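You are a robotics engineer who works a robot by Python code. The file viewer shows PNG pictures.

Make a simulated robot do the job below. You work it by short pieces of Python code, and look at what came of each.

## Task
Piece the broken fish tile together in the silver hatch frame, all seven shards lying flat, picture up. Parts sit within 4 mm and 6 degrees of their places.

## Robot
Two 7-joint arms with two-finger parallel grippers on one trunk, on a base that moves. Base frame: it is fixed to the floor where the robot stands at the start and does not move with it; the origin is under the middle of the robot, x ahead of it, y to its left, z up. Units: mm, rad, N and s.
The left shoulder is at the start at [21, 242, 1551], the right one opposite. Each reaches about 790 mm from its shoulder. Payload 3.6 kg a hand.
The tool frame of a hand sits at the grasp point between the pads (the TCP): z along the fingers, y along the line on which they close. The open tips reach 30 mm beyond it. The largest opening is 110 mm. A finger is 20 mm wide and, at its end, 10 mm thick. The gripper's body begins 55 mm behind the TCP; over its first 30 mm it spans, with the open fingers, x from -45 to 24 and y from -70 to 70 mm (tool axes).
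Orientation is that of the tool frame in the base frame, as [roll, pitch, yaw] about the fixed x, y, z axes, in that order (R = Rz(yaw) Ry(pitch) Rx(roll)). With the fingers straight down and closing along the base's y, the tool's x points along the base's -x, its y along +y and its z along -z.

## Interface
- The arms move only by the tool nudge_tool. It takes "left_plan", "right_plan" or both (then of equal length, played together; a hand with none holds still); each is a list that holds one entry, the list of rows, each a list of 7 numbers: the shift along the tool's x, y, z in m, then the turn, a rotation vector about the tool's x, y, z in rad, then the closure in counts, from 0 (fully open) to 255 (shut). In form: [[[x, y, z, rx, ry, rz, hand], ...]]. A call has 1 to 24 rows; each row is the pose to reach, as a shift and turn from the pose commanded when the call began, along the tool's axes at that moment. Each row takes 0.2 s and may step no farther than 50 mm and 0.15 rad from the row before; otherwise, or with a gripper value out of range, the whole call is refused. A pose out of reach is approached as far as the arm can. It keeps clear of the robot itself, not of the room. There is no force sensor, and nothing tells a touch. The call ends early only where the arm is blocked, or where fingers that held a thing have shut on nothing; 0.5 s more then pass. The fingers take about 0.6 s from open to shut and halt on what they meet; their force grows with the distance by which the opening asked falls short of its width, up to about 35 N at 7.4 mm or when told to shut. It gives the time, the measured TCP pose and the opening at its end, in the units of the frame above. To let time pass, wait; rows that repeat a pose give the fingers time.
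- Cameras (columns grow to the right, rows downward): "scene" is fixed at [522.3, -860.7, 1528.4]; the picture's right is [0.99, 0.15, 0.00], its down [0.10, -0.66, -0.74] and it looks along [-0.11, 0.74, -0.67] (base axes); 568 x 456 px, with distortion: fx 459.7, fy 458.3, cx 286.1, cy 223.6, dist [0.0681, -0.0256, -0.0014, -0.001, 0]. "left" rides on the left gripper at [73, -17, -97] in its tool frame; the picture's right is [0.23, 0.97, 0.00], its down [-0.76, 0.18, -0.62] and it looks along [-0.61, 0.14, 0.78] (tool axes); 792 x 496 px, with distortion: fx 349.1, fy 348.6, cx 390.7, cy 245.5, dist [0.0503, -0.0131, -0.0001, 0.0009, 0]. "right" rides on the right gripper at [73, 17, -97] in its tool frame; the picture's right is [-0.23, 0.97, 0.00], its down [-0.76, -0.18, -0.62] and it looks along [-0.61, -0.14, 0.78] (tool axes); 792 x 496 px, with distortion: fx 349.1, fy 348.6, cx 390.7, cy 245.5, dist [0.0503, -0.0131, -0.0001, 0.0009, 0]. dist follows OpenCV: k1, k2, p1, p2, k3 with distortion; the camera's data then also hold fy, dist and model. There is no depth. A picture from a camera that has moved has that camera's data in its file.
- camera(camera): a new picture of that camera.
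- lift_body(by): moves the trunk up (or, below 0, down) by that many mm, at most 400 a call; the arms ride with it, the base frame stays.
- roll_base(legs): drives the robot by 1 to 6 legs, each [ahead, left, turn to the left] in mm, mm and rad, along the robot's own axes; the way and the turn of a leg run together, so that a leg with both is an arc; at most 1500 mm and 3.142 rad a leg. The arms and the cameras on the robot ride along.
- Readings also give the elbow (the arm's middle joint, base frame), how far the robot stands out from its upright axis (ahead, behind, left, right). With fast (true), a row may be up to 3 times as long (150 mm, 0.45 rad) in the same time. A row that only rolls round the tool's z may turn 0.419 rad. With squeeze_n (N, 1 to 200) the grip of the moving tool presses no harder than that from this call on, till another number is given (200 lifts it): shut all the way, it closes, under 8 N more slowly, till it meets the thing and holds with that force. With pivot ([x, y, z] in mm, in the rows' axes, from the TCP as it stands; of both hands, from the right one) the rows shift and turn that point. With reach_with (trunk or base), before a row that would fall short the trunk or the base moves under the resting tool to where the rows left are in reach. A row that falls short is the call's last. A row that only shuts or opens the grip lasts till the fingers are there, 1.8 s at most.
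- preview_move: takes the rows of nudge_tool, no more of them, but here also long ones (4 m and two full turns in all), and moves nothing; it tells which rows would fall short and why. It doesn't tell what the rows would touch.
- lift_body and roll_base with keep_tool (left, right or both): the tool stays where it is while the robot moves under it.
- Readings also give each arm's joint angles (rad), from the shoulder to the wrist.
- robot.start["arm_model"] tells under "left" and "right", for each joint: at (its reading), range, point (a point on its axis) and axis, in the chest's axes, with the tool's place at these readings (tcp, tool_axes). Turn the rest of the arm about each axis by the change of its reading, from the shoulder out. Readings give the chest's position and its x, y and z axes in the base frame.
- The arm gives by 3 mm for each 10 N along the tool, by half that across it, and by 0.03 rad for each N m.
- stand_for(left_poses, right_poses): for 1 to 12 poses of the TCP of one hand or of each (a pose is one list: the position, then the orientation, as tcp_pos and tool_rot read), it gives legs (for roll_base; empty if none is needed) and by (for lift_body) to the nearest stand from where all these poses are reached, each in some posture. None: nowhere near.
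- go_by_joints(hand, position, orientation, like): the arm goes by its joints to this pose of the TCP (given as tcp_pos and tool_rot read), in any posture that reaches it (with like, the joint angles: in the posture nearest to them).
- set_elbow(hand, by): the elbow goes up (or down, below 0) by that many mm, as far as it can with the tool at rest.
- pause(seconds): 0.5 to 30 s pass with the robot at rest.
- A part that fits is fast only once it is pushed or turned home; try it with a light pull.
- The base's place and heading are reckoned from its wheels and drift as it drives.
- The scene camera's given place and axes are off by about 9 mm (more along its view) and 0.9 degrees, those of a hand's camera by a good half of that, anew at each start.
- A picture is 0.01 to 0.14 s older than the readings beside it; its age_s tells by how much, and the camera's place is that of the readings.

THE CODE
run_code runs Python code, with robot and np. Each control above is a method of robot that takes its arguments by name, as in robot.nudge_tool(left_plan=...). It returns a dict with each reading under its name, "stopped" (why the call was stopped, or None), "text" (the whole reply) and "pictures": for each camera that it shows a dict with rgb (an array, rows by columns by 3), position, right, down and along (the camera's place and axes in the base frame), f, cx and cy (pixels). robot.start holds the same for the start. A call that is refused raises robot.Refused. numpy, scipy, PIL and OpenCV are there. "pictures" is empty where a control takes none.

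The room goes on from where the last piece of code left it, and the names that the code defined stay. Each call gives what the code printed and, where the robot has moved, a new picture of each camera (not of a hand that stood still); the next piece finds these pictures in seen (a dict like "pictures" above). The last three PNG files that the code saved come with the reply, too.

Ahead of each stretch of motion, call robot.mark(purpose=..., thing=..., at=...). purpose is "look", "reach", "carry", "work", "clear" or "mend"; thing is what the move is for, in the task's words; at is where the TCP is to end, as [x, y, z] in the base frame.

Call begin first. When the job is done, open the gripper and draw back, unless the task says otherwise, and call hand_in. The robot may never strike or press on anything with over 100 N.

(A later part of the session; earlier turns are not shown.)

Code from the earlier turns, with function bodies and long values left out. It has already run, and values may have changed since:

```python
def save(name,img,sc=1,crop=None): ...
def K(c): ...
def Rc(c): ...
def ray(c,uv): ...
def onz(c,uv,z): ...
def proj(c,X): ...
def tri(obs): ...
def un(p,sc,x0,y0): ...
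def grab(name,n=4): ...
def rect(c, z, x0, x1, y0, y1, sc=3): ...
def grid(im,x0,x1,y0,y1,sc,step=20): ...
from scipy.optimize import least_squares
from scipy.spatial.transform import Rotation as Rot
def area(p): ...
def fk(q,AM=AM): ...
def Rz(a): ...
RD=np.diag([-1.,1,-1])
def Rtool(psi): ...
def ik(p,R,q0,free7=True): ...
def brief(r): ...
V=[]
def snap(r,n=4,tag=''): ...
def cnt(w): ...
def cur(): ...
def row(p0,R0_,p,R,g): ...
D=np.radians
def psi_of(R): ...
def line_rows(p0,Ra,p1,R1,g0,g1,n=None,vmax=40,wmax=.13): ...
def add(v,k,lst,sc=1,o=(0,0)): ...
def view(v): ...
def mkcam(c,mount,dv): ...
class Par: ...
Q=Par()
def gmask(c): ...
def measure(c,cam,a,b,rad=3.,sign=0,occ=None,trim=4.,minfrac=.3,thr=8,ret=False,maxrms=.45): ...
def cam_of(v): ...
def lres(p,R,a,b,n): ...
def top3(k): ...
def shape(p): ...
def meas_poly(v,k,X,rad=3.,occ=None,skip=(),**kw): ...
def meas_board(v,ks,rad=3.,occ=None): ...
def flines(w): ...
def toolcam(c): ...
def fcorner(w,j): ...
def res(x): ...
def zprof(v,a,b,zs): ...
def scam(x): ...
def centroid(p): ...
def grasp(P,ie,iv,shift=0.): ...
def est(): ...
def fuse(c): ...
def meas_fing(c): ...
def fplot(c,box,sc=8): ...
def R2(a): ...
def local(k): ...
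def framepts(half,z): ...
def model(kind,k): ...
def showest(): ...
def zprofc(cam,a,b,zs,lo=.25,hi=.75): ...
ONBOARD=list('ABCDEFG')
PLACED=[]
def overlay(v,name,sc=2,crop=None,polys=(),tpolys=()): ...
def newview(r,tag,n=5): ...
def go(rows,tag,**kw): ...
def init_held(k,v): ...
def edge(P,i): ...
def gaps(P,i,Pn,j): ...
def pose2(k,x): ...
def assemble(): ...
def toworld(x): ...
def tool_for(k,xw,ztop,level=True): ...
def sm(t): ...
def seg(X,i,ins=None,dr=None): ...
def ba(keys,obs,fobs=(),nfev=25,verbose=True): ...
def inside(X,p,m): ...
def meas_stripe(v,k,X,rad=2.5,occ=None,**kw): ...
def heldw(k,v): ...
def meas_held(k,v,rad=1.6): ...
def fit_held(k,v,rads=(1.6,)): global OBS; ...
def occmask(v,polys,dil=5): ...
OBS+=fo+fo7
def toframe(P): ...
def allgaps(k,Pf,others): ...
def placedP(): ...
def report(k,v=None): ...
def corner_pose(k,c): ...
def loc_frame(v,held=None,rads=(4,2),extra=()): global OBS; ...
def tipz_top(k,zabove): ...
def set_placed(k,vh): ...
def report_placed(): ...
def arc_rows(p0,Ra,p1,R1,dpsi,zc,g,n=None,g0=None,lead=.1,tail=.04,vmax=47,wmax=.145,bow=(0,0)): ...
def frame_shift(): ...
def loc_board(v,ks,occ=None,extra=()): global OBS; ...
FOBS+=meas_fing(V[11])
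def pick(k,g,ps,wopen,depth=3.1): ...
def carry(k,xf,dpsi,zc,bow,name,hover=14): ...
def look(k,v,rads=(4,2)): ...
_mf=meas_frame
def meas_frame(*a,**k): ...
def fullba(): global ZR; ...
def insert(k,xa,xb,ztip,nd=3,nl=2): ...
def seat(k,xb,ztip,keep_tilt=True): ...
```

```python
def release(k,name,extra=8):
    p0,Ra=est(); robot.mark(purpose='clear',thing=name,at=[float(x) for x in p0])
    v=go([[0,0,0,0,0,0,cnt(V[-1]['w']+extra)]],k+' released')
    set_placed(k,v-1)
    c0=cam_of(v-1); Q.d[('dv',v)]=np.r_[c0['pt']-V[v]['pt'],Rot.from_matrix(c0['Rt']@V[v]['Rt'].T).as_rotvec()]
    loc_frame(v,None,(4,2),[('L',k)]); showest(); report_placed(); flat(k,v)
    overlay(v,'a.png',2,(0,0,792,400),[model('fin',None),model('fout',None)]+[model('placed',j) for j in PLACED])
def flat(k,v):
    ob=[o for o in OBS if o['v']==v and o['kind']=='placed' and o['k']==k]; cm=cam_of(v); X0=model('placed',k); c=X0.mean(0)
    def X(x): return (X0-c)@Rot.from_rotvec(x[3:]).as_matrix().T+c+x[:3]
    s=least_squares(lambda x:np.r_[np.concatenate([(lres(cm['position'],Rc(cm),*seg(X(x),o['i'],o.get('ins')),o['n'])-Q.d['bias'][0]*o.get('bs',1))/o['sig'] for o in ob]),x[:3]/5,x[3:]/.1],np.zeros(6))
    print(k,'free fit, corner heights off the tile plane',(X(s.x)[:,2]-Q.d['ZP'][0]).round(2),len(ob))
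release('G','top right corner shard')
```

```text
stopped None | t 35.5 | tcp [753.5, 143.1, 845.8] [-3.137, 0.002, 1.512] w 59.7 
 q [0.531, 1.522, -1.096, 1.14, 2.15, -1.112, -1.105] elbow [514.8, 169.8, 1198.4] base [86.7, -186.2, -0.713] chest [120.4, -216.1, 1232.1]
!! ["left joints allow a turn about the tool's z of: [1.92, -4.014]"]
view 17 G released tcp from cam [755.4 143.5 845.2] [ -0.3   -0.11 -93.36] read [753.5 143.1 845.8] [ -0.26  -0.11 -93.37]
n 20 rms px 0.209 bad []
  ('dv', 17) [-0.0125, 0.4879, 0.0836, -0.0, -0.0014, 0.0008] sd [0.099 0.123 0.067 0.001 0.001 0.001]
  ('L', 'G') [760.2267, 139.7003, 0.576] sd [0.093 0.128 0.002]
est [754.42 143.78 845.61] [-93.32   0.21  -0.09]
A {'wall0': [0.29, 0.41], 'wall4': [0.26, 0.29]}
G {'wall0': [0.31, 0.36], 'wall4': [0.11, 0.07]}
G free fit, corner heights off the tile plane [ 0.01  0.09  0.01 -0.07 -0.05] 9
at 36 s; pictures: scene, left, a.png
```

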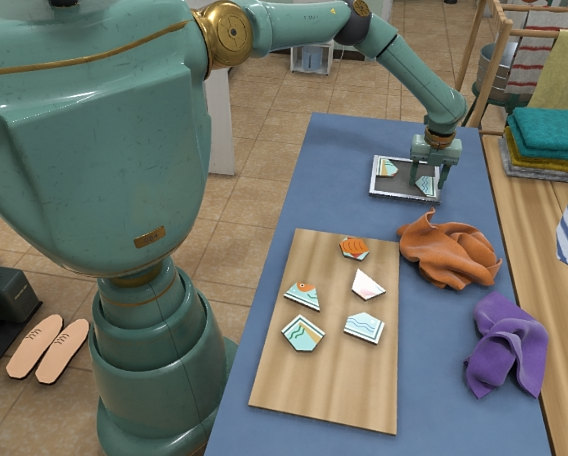

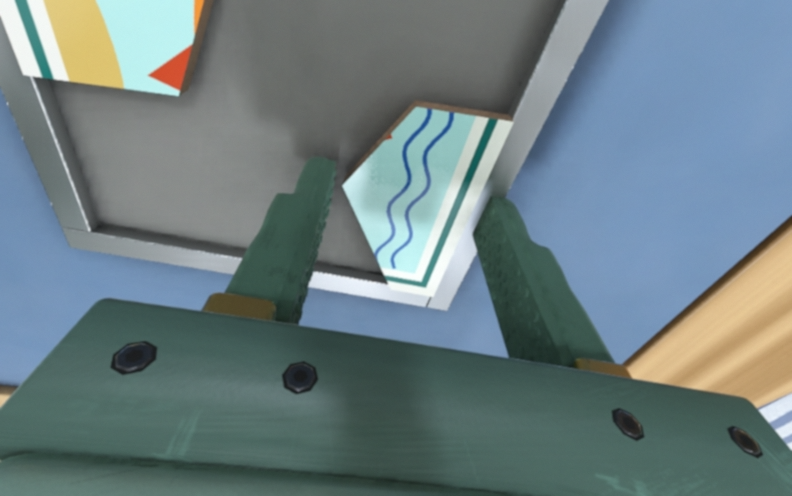

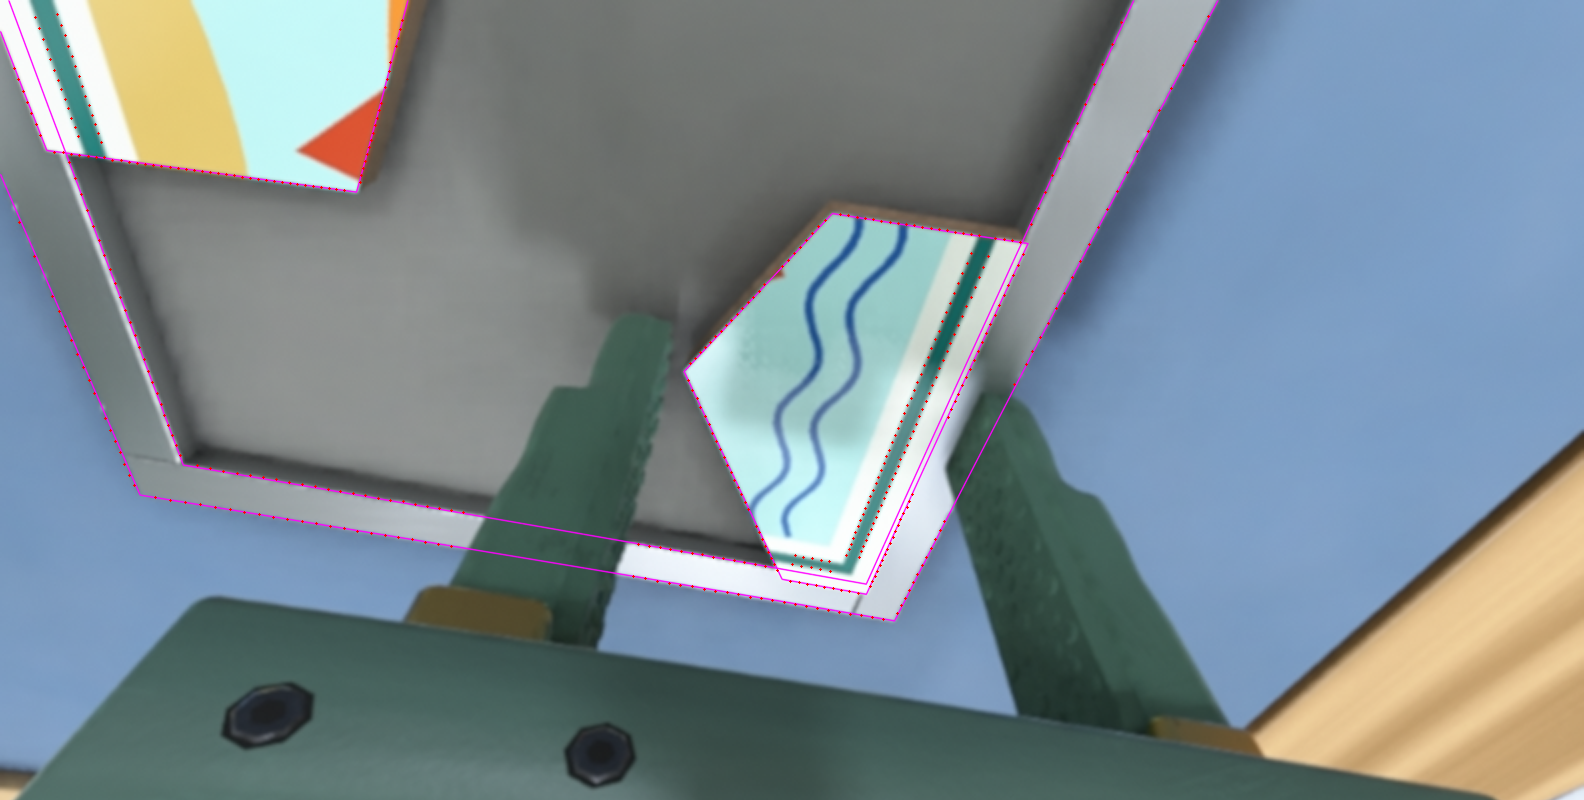

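```python
def reach(k,g,ps,dpsi,zc,bow,wopen,name):
    p0,Ra=est(); rows=arc_rows(p0,Ra,(*g,865),Rtool(ps),D(dpsi),zc,cnt(wopen),g0=cnt(V[-1]['w']),bow=bow)
    pv=robot.preview_move(left_plan=[rows])['text']; print(len(rows),pv)
    if pv!='every row is in reach': return
    robot.mark(purpose='reach',thing=name,at=[float(g[0]),float(g[1]),843.])
    v=go(rows,'pre '+k); loc_board(v,ONBOARD,extra=[('P',k)]); showest(); print(*shape(Q.d[('P',k)]))
    overlay(v,'a.png',2,(0,0,792,400),[top3(j) for j in ONBOARD])
fullba()
print(grasp(Q.d[('P','F')],4,2,0))
g,ps,h,co=grasp(Q.d[('P','F')],4,2,3); ps-=np.pi; print(g,np.degrees(ps),h)
reach('F',g,ps,-103,950,(-55,0),70,'top left corner shard')
```

```text
F [705.088 173.648  -0.057 813.963] [152.97 175.66] ZP [817.42] ZT [816.31] ZR 815.15
(array([ 602.697, -320.155]), np.float64(-0.2848318102192453), np.float64(56.970664416144906), np.float64(10.911552668279999))
[ 605.576 -320.998] -196.31966059663398 56.970664416144906
19 every row is in reach
stopped None | t 39.8 | tcp [604.2, -321.9, 862.7] [-3.138, -0.004, -0.289] w 69.7 
 q [0.85, 0.665, -0.939, 1.651, 1.621, -2.025, -1.292] elbow [545.6, -37.7, 1048.2] base [86.6, -186.2, -0.713] chest [119.4, -216.9, 1230.5]
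!! ["left joints allow a turn about the tool's z of: [1.571, -4.189]"]
view 18 pre F tcp from cam [ 605.  -321.7  863.5] [ -0.18   0.39 163.46] read [ 604.2 -321.9  862.7] [ -0.21   0.23 163.44]
n 55 rms px 0.082 bad []
  ('dv', 18) [-0.1664, -0.1342, 1.1361, 0.0011, 0.0004, -0.001] sd [0.053 0.044 0.055 0.    0.001 0.   ]
est [ 604.44 -321.94  864.26] [163.39  -0.33   0.16]
[49.3 43.4 33.8 33.2 63.9] [ 90.1 100.1 124.9 130.3  94.6]
at 40 s; pictures: scene, left, a.png
```

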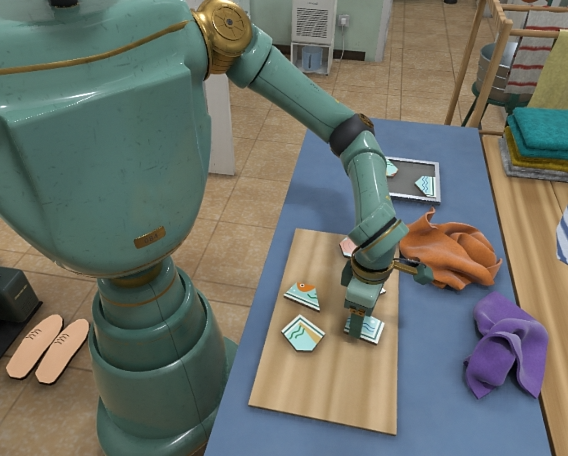

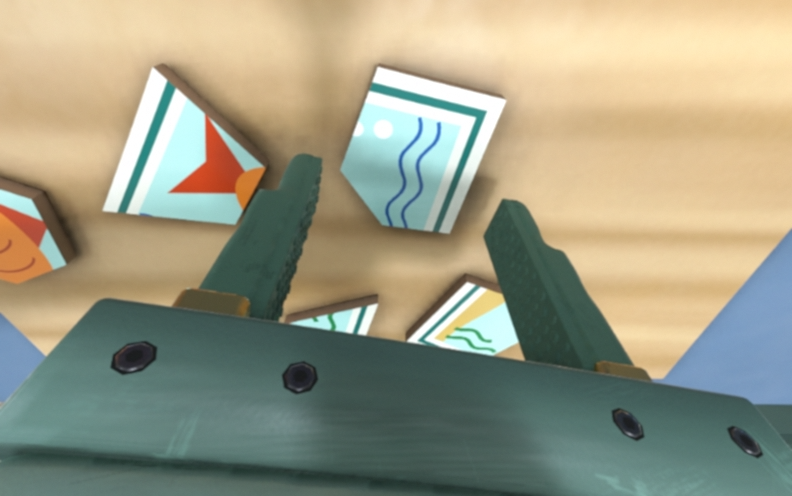

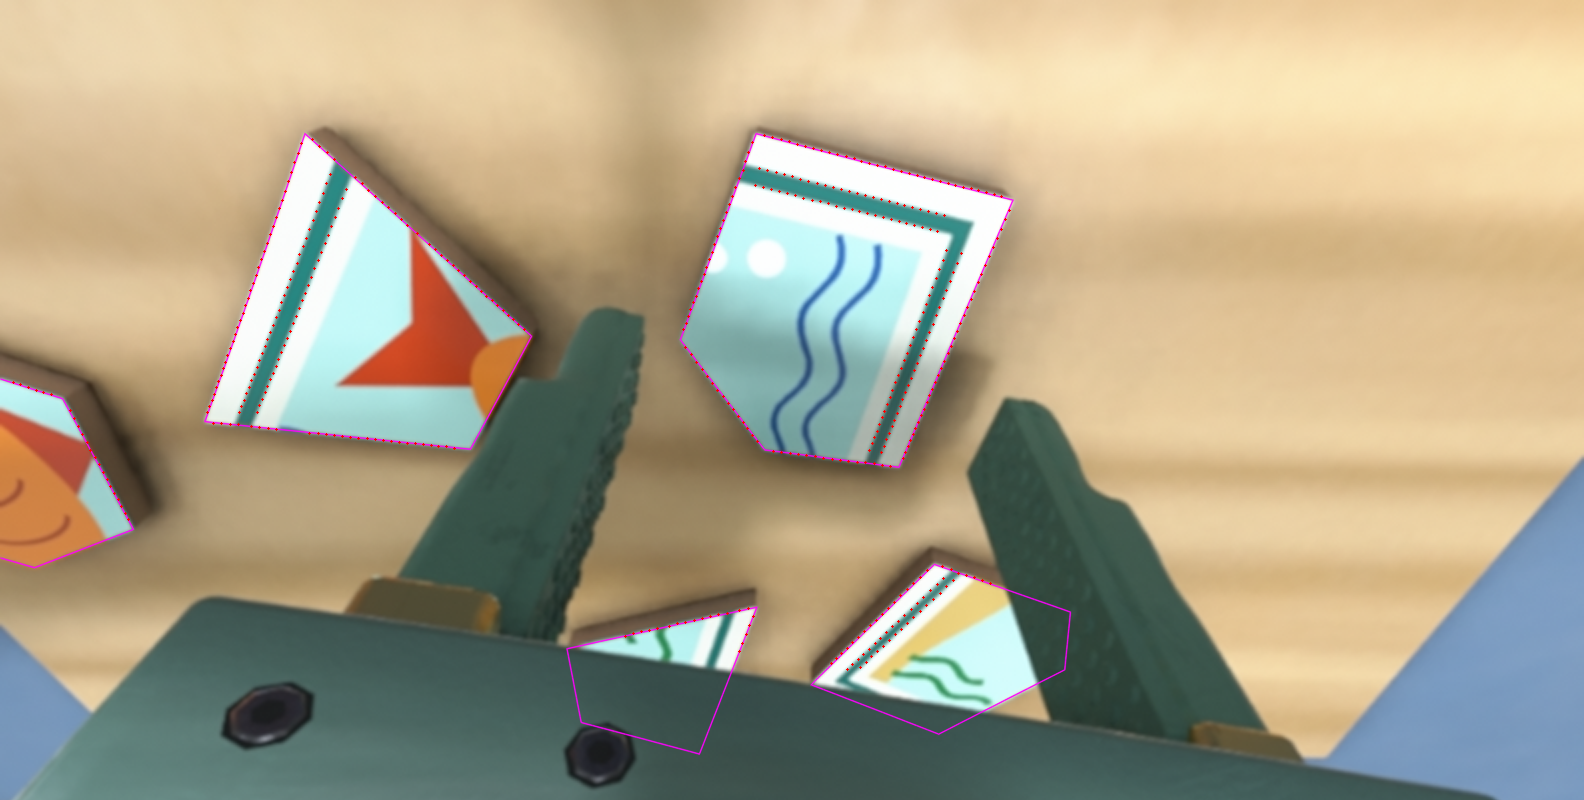

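```python
g,ps,h,co=grasp(Q.d[('P','F')],4,2,3); ps-=np.pi
pick('F',g,ps,66,depth=2.9)
fullba(); LAY=assemble(); report_placed()
x=corner_pose('F',.2); print(allgaps('F',pose2('F',x),placedP()))
```

```text
stopped None | t 40.9 | tcp [605.9, -320.3, 844.5] [-3.141, 0.001, -0.28] w 65.6 
 q [0.819, 0.648, -0.934, 1.602, 1.567, -1.967, -1.346] elbow [539.7, -36.4, 1038.7] base [86.7, -186.2, -0.713] chest [119.5, -216.9, 1230.5]
!! ["left joints allow a turn about the tool's z of: [1.571, -4.363]"]
view 19 at F tcp from cam [ 606.6 -321.2  844.3] [ -0.05  -0.13 164.02] read [ 605.9 -320.3  844.5] [ -0.03  -0.06 163.96]
n 62 rms px 0.082 bad []
  ('dv', 19) [-0.4752, 0.1543, -0.3291, 0.0006, 0.0011, -0.0011] sd [0.033 0.031 0.044 0.    0.001 0.   ]
est [ 605.8  -320.6   844.05] [163.93   0.14   0.1 ]
err [-0.4  -0.35 -0.64]
stopped None | t 42.7 | tcp [605.5, -320.4, 841.9] [3.141, 0.001, -0.282] w 56.1 
 q [0.815, 0.649, -0.932, 1.602, 1.562, -1.958, -1.353] elbow [541.7, -35.3, 1040.4] base [86.7, -186.2, -0.713] chest [119.4, -217.0, 1230.5]
!! ["left joints allow a turn about the tool's z of: [1.571, -4.363]"]
view 20 grip F tcp from cam [ 605.8 -320.   842.7] [  0.08  -0.02 163.94] read [ 605.5 -320.4  841.9] [  0.03  -0.06 163.84]
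n 10 rms px 0.093 bad []
  ('dv', 20) [0.4416, -0.7705, 0.6888, -0.0005, 0.0011, -0.0002] sd [0.093 0.082 0.076 0.001 0.001 0.001]
est [ 606.08 -320.95  843.01] [163.88   0.12  -0.07]
offs [(0, None, -1.6), (1, None, 0.3), (2, None, 1.5), (3, None, 1.6), (4, None, 0.7), (0, 0, -2.0), (0, 1, -1.6), (4, 0, -0.1), (4, 1, 0.4)]
n 9 rms px 0.043 bad []
  ('H', 'F') [8.2012, 3.3046, 26.4826, 0.0004, 0.0046, 3.424] sd [0.05  0.036 0.109 0.003 0.002 0.001]
depth 3.52 tilt [0.02 0.26] yaw 196.18
[[39.1, 28.5, 26.3], [39.2, -20.8, 26.4], [-3.5, -28.6, 26.5], [-27.5, -4.9, 26.6], [-24.9, 28.3, 26.6]]
F [705.073 173.663  -0.057 813.969] [152.96 175.64] ZP [817.42] ZT [816.21] ZR 815.16
gap 0.56 tile 152.09 rms 0.06 max 0.21
A {'wall0': [0.23, 0.35], 'wall4': [0.27, 0.29]}
G {'wall0': [0.13, 0.23], 'wall4': [-0.01, 0.01]}
{'wall0': array([0.19, 0.21]), 'wall4': array([0.208, 0.192]), 'G': array([1.165, 1.079])}
at 43 s; pictures: scene, left, a.png
```

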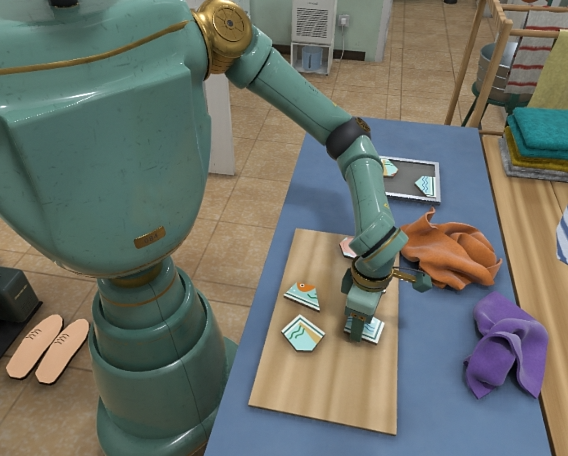

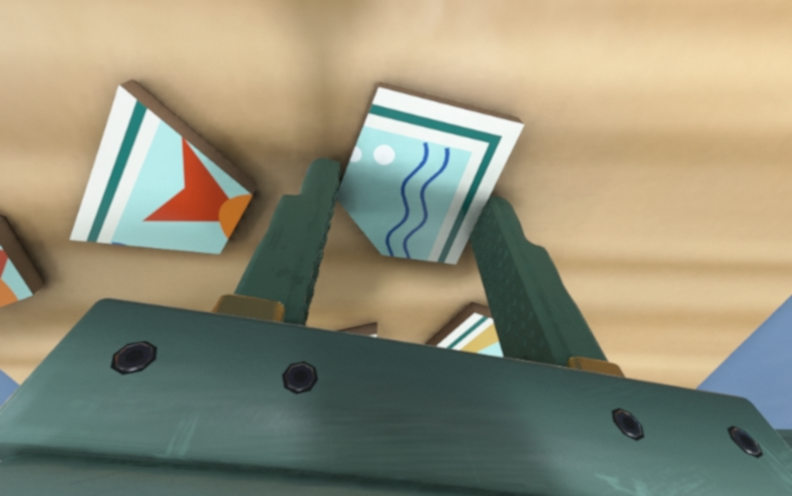

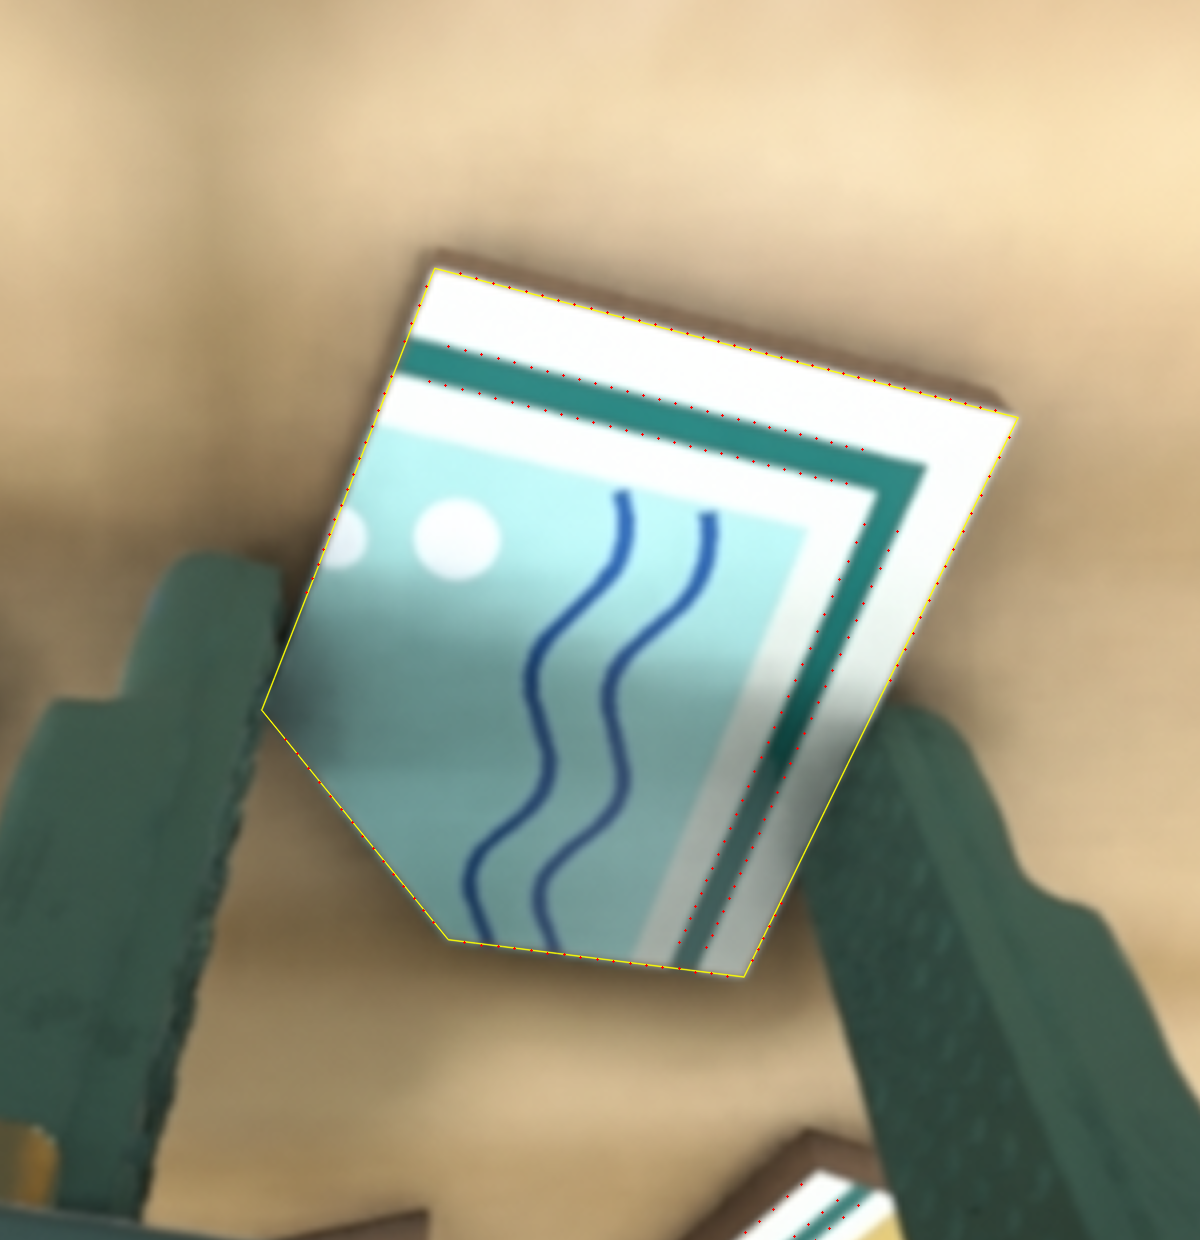

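```python
def pose_by_gaps(k,want):
    P=placedP()
    s=least_squares(lambda x:np.concatenate([g-want[a] for a,g in allgaps(k,pose2(k,x),P).items() if a in want]),LAY[k])
    print(k,{a:b.round(2).tolist() for a,b in allgaps(k,pose2(k,s.x),P).items()}); return s.x
xa=pose_by_gaps('F',{'wall4':15,'wall0':1.2})
carry('F',xa,103,950,(-55,0),'top left corner shard',hover=13)
```

```text
F {'wall0': [1.19, 1.21], 'wall4': [15.01, 14.99], 'G': [1.43, 1.35]}
19 every row is in reach [740.186 207.981 856.996] -93.07811132405456
stopped None | t 47.0 | tcp [737.8, 206.3, 855.3] [-3.139, 0.006, 1.52] w 56.1 
 q [0.525, 1.6, -1.253, 1.063, 2.381, -1.035, -1.365] elbow [505.9, 182.4, 1218.5] base [86.6, -186.2, -0.713] chest [119.4, -216.6, 1230.9]
!! ["left joints allow a turn about the tool's z of: [1.571, -4.363]"]
view 21 F over frame tcp from cam [738.7 207.9 854.4] [ -0.13  -0.33 -92.95] read [737.8 206.3 855.3] [ -0.15  -0.34 -92.91]
offs [(0, None, -0.2), (1, None, 0.5), (2, None, 0.5), (3, None, 0.3), (4, None, 0.3), (0, 0, -0.6), (0, 1, -0.0), (4, 0, -0.3), (4, 1, 0.2)]
n 9 rms px 0.081 bad []
  ('H', 'F') [8.0929, 3.2723, 26.4258, 0.0002, 0.0052, 3.4241] sd [0.053 0.037 0.112 0.003 0.002 0.001]
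depth 3.57 tilt [0.01 0.3 ] yaw 196.19
n 20 rms px 0.231 bad []
  ('dv', 21) [0.571, 0.6144, -0.071, -0.0007, 0.0011, 0.0003] sd [0.067 0.057 0.064 0.001 0.001 0.001]
est [738.81 207.7  854.77] [-92.91   0.21  -0.37]
gaps {'wall0': [1.59, 1.79], 'wall4': [16.41, 16.64], 'G': [1.03, 1.07]}
bottom above rim [6.79 6.95 7.04 6.99 6.88] tips above rim 10.83 10.62
at 47 s; pictures: scene, left, a.png
```

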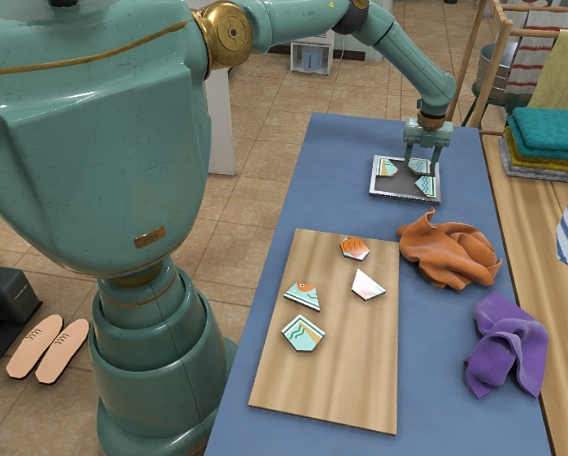

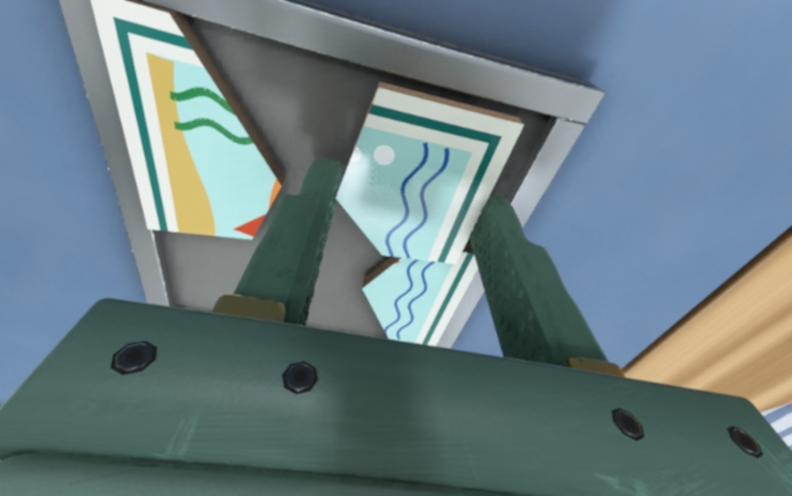

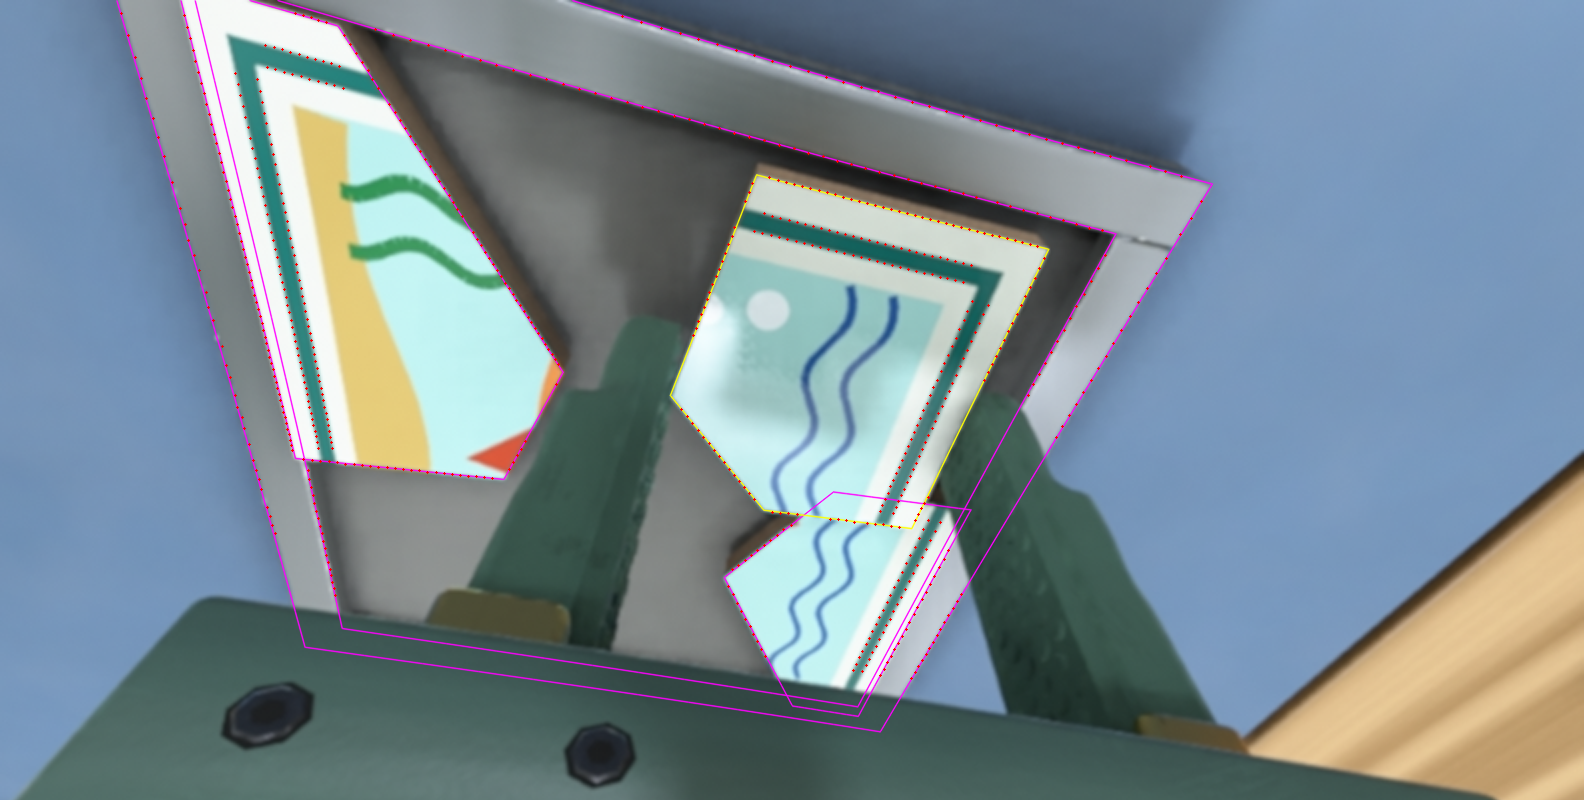

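```python
def report(k,v=None):
    v=len(V)-1 if v is None else v; X=heldw(k,v); cm=cam_of(v)
    print('gaps',{a:b.round(2).tolist() for a,b in allgaps(k[0],toframe(X),placedP()).items()})
    w=view(v)['w']/2; T=np.array([[x,s*(w+y),30] for s in (-1,1) for x in (-10,10) for y in (0,8)])@cm['Rt'].T+cm['pt']
    print('above floor',(X[:,2]-Q.d['ZP'][0]).round(2),'tips above rim',(T[:4,2].min()-ZR).round(2),(T[4:,2].min()-ZR).round(2))
def steps(k,lst,keep_tilt=True,tag='in'):
    # lst of (pose in the frame, height of the shard above the floor)
    p0,Ra=est(); rows=[]; h=Q.d[('H',k)][:3]
    for x,zh in lst:
        pb,R1=tool_for(k,toworld(x),Q.d['ZP'][0]+zh)
        if keep_tilt: c=pb+R1@h; R1=Rz(psi_of(R1)-psi_of(Ra))@Ra; pb=c-R1@h
        rows.append(row(p0,Ra,pb,R1,255))
    print('aim',pb.round(2),(pb-p0).round(2),np.degrees(psi_of(R1)-psi_of(Ra)).round(2))
    v=go(rows,k+' '+tag); look(k,v)
def zh_for(k,tip): return tipz_top(k,ZR+tip)-Q.d['ZP'][0]
fullba(); report('F')
xa=pose_by_gaps('F',{'wall4':16,'wall0':1.1}); xb=pose_by_gaps('F',{'wall4':13,'wall0':1.0})
steps('F',[(xa,7),(xa,4),(xb,zh_for('F',.9))])
```

```text
F [705.027 173.569  -0.057 813.975] [152.94 175.61] ZP [817.41] ZT [816.23] ZR 815.14
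gaps {'wall0': [1.54, 1.73], 'wall4': [16.43, 16.65], 'G': [1.03, 1.1]}
above floor [10.72 10.85 10.95 10.94 10.84] tips above rim 9.68 9.47
F {'wall0': [1.09, 1.11], 'wall4': [16.01, 15.99], 'G': [1.55, 1.51]}
F {'wall0': [0.99, 1.01], 'wall4': [13.01, 12.99], 'G': [1.39, 1.35]}
aim [742.26 208.06 846.1 ] [ 3.55  0.44 -8.69] -0.2
stopped None | t 48.1 | tcp [743.1, 209.5, 846.2] [-3.139, 0.006, 1.519] w 56.1 
 q [0.527, 1.564, -1.25, 1.007, 2.384, -1.047, -1.384] elbow [510.1, 179.4, 1206.8] base [86.7, -186.2, -0.713] chest [119.5, -216.7, 1230.8]
!! ["left joints allow a turn about the tool's z of: [1.571, -4.363]"]
view 22 F in tcp from cam [743.9 208.6 846.6] [ -0.13  -0.32 -92.97] read [743.1 209.5 846.2] [ -0.15  -0.34 -92.97]
offs [(0, None, 0.1), (1, None, 0.3), (2, None, 0.4), (3, None, 0.3), (4, None, 0.4), (0, 0, -0.4), (0, 1, 0.1), (4, 0, -0.3), (4, 1, 0.2)]
n 9 rms px 0.1 bad []
  ('H', 'F') [8.1224, 3.2761, 26.3954, 0.0001, 0.0047, 3.4245] sd [0.052 0.036 0.111 0.003 0.002 0.001]
depth 3.6 tilt [0.   0.27] yaw 196.21
n 20 rms px 0.164 bad []
  ('dv', 22) [-1.0427, -0.0147, 0.5921, -0.0001, 0.0007, 0.0001] sd [0.056 0.054 0.059 0.001 0.001 0.001]
est [742.48 209.03 846.98] [-92.96   0.2   -0.33]
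gaps {'wall0': [-0.09, 0.1], 'wall4': [12.77, 12.98], 'G': [2.33, 2.41]}
above floor [3.   3.15 3.23 3.18 3.07] tips above rim 1.87 1.66
at 48 s; pictures: scene, left, a.png
```

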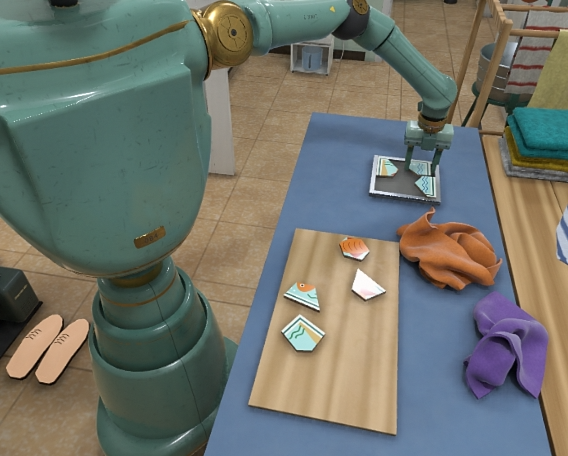

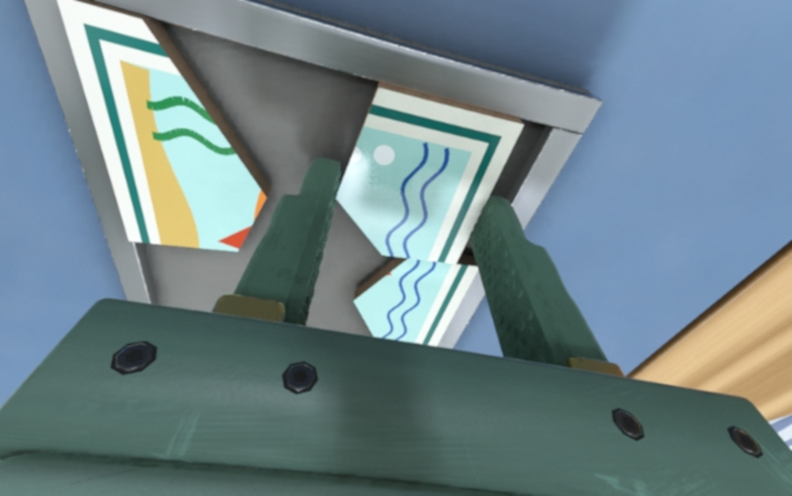

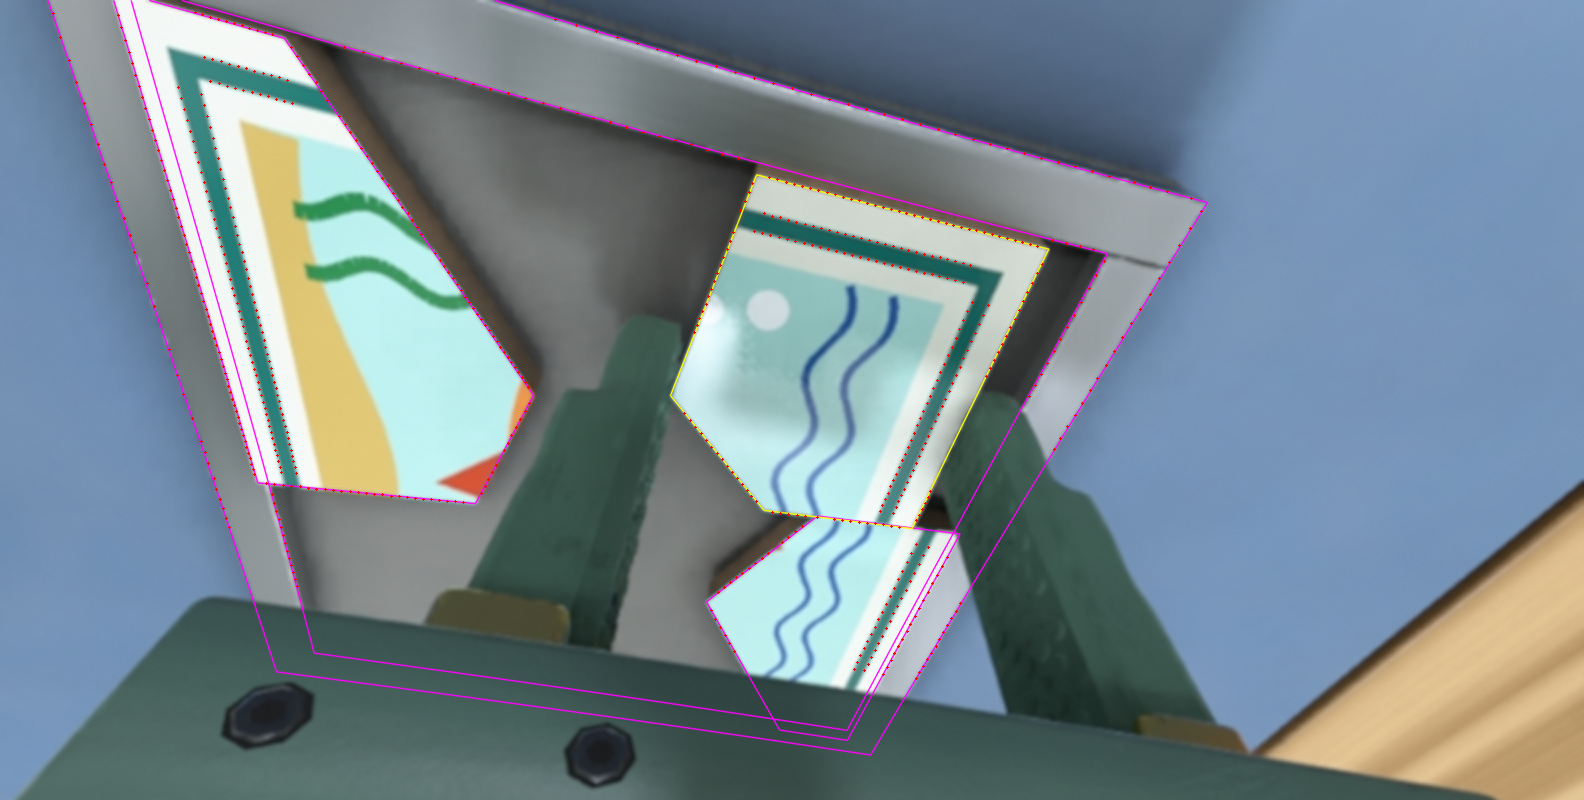

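```python
xs=[pose_by_gaps('F',{'wall4':a,'wall0':b}) for a,b in [(8,.4),(3,.4),(.8,.35),(0.1,.3)]]
steps('F',list(zip(xs,[3.1,2.8,2.4,2.1])))
```

```text
F {'wall0': [0.39, 0.41], 'wall4': [8.01, 7.99], 'G': [1.56, 1.52]}
F {'wall0': [0.39, 0.41], 'wall4': [3.01, 2.99], 'G': [1.14, 1.09]}
F {'wall0': [0.34, 0.36], 'wall4': [0.81, 0.79], 'G': [1.0, 0.96]}
F {'wall0': [0.29, 0.31], 'wall4': [0.11, 0.09], 'G': [0.99, 0.95]}
aim [755.2  208.02 845.97] [12.72 -1.01 -1.01] -0.2
stopped None | t 49.2 | tcp [754.5, 209.8, 847.4] [-3.137, 0.006, 1.511] w 56.1 
 q [0.559, 1.511, -1.218, 0.911, 2.375, -1.121, -1.393] elbow [516.4, 169.8, 1190.6] base [86.6, -186.2, -0.713] chest [119.0, -217.0, 1230.9]
!! ["left joints allow a turn about the tool's z of: [1.571, -4.363]"]
view 23 F in tcp from cam [755.5 209.1 846.3] [ -0.35  -0.39 -93.38] read [754.5 209.8 847.4] [ -0.26  -0.34 -93.43]
offs [(0, None, 0.2), (1, None, 0.3), (2, None, 0.3), (4, None, 0.1), (0, 0, -0.3), (0, 1, 0.3), (4, 0, -0.3), (4, 1, 0.2)]
n 8 rms px 0.044 bad []
  ('H', 'F') [8.0757, 3.2663, 26.4788, -0.0004, 0.0021, 3.4239] sd [0.051 0.036 0.107 0.003 0.003 0.001]
depth 3.52 tilt [-0.02  0.12] yaw 196.17
n 18 rms px 0.113 bad []
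  ('dv', 23) [0.049, -1.1228, 0.1103, -0.0002, -0.0007, -0.0002] sd [0.057 0.063 0.071 0.001 0.001 0.001]
est [755.07 208.33 846.96] [-93.41   0.28  -0.36]
gaps {'wall0': [0.2, -0.03], 'wall4': [0.43, 0.1], 'G': [1.28, 1.07]}
above floor [2.74 2.99 3.21 3.2  3.02] tips above rim 1.88 1.59
at 49 s; pictures: scene, left, a.png
```

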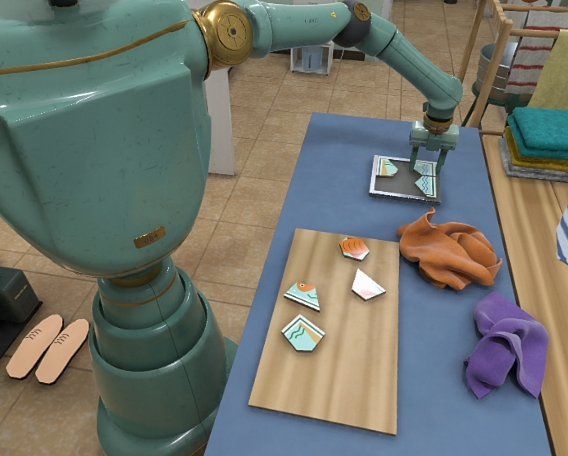

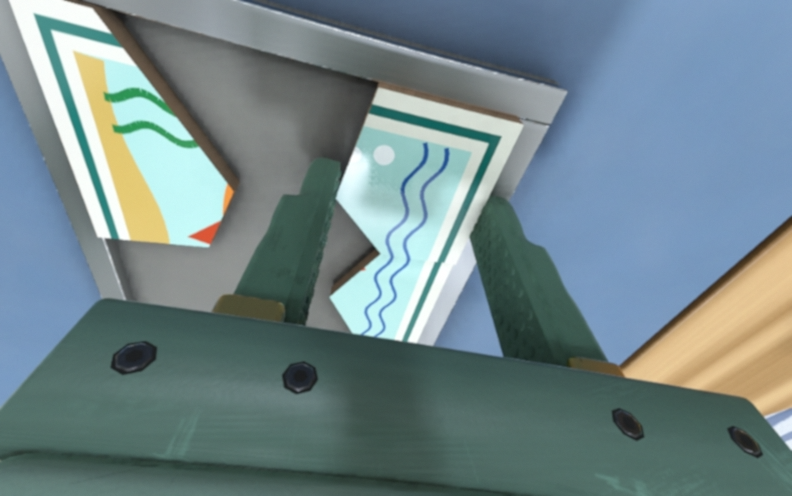

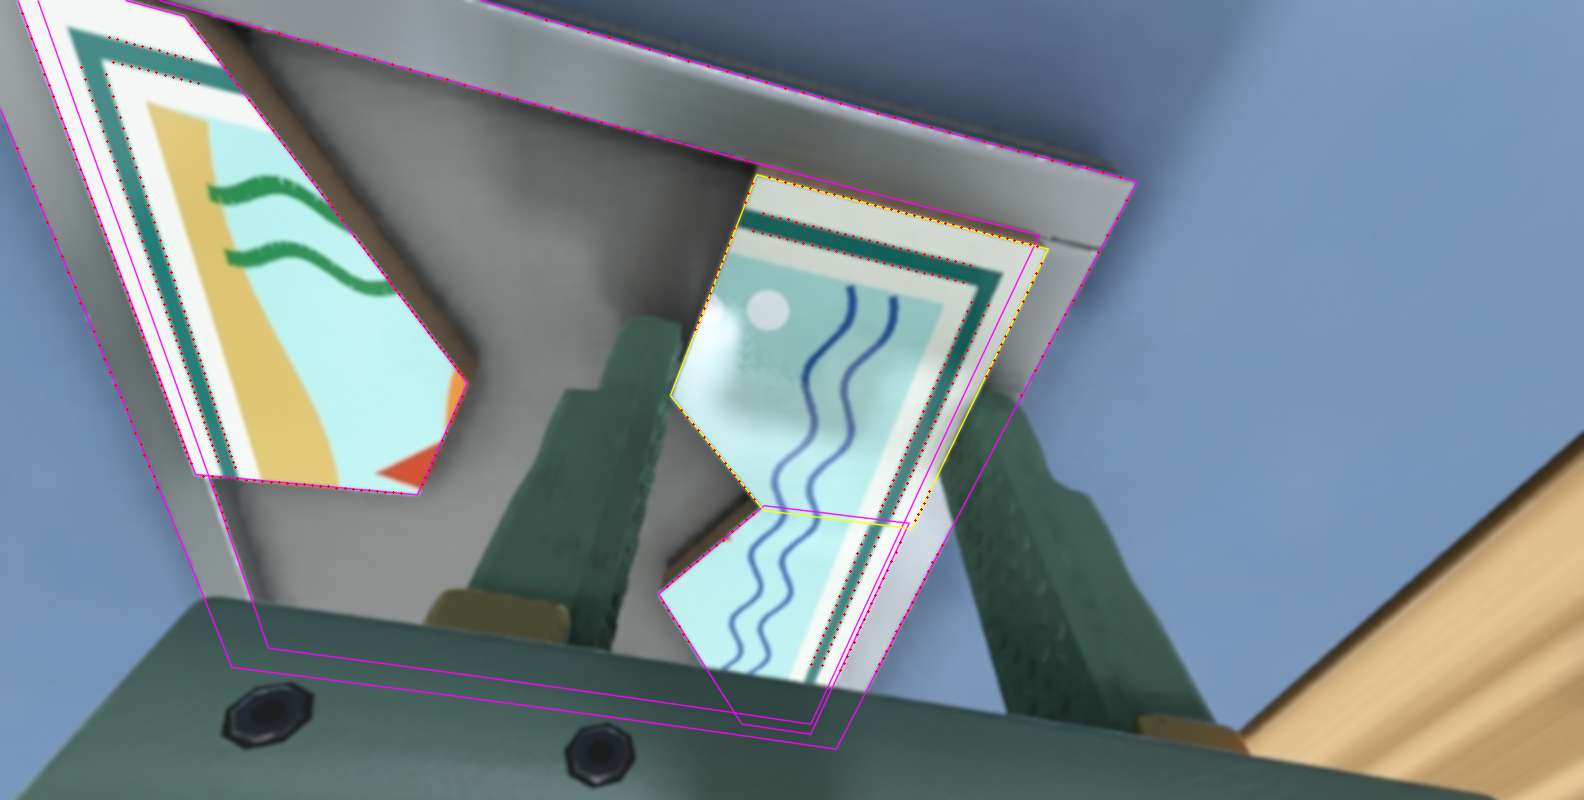

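```python
def release(k,name,extra=8,dw=None,dyaw=0.):
    p0,Ra=est(); robot.mark(purpose='clear',thing=name,at=[float(x) for x in p0+(0 if dw is None else np.array(dw))])
    g=cnt(V[-1]['w']+extra)
    rows=[[0,0,0,0,0,0,g]] if dw is None else [row(p0,Ra,p0+dw,Rz(D(dyaw))@Ra,255),row(p0,Ra,p0+dw,Rz(D(dyaw))@Ra,g)]
    v=go(rows,k+' released')
    set_placed(k,v-1)
    c0=cam_of(v-1); Q.d[('dv',v)]=np.r_[c0['pt']+(0 if dw is None else np.array(dw))-V[v]['pt'],Rot.from_matrix(c0['Rt']@V[v]['Rt'].T).as_rotvec()]
    loc_frame(v,None,(4,2),[('L',k)]); showest(); report_placed(); flat(k,v)
    overlay(v,'a.png',2,(0,0,792,400),[model('fin',None),model('fout',None)]+[model('placed',j) for j in PLACED])
release('F','top left corner shard',dw=np.array([.2,0,-1.1]),dyaw=.15)
```

```text
stopped None | t 49.9 | tcp [755.4, 209.4, 845.2] [3.141, 0.005, 1.513] w 64.1 
 q [0.553, 1.513, -1.22, 0.916, 2.372, -1.103, -1.396] elbow [516.4, 169.8, 1190.6] base [86.7, -186.1, -0.713] chest [119.4, -216.7, 1230.8]
!! ["left joints allow a turn about the tool's z of: [1.571, -4.363]"]
view 24 F released tcp from cam [756.  210.3 846.2] [  0.21  -0.38 -93.27] read [755.4 209.4 845.2] [  0.03  -0.29 -93.31]
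n 19 rms px 0.325 bad [(24, 'placed', 'G', 1, None, None, [1.2, 1.4])]
  ('dv', 24) [0.1979, -0.6845, -0.3623, 0.0011, -0.0011, -0.0007] sd [0.061 0.094 0.08  0.001 0.001 0.001]
  ('L', 'F') [758.7509, 216.2311, 1.8006] sd [0.078 0.359 0.002]
est [755.91 209.16 845.31] [-93.33  -0.16  -0.28]
A {'wall0': [0.17, 0.3], 'wall4': [0.27, 0.29]}
G {'wall0': [0.14, 0.25], 'wall4': [0.02, 0.03], 'F': [1.43, 1.4]}
F {'wall0': [-0.19, -0.07], 'wall4': [0.14, 0.25], 'G': [1.4, 1.43]}
F free fit, corner heights off the tile plane [ 0.03  0.55  0.27 -0.19 -0.52] 4
at 50 s; pictures: scene, left, a.png
```

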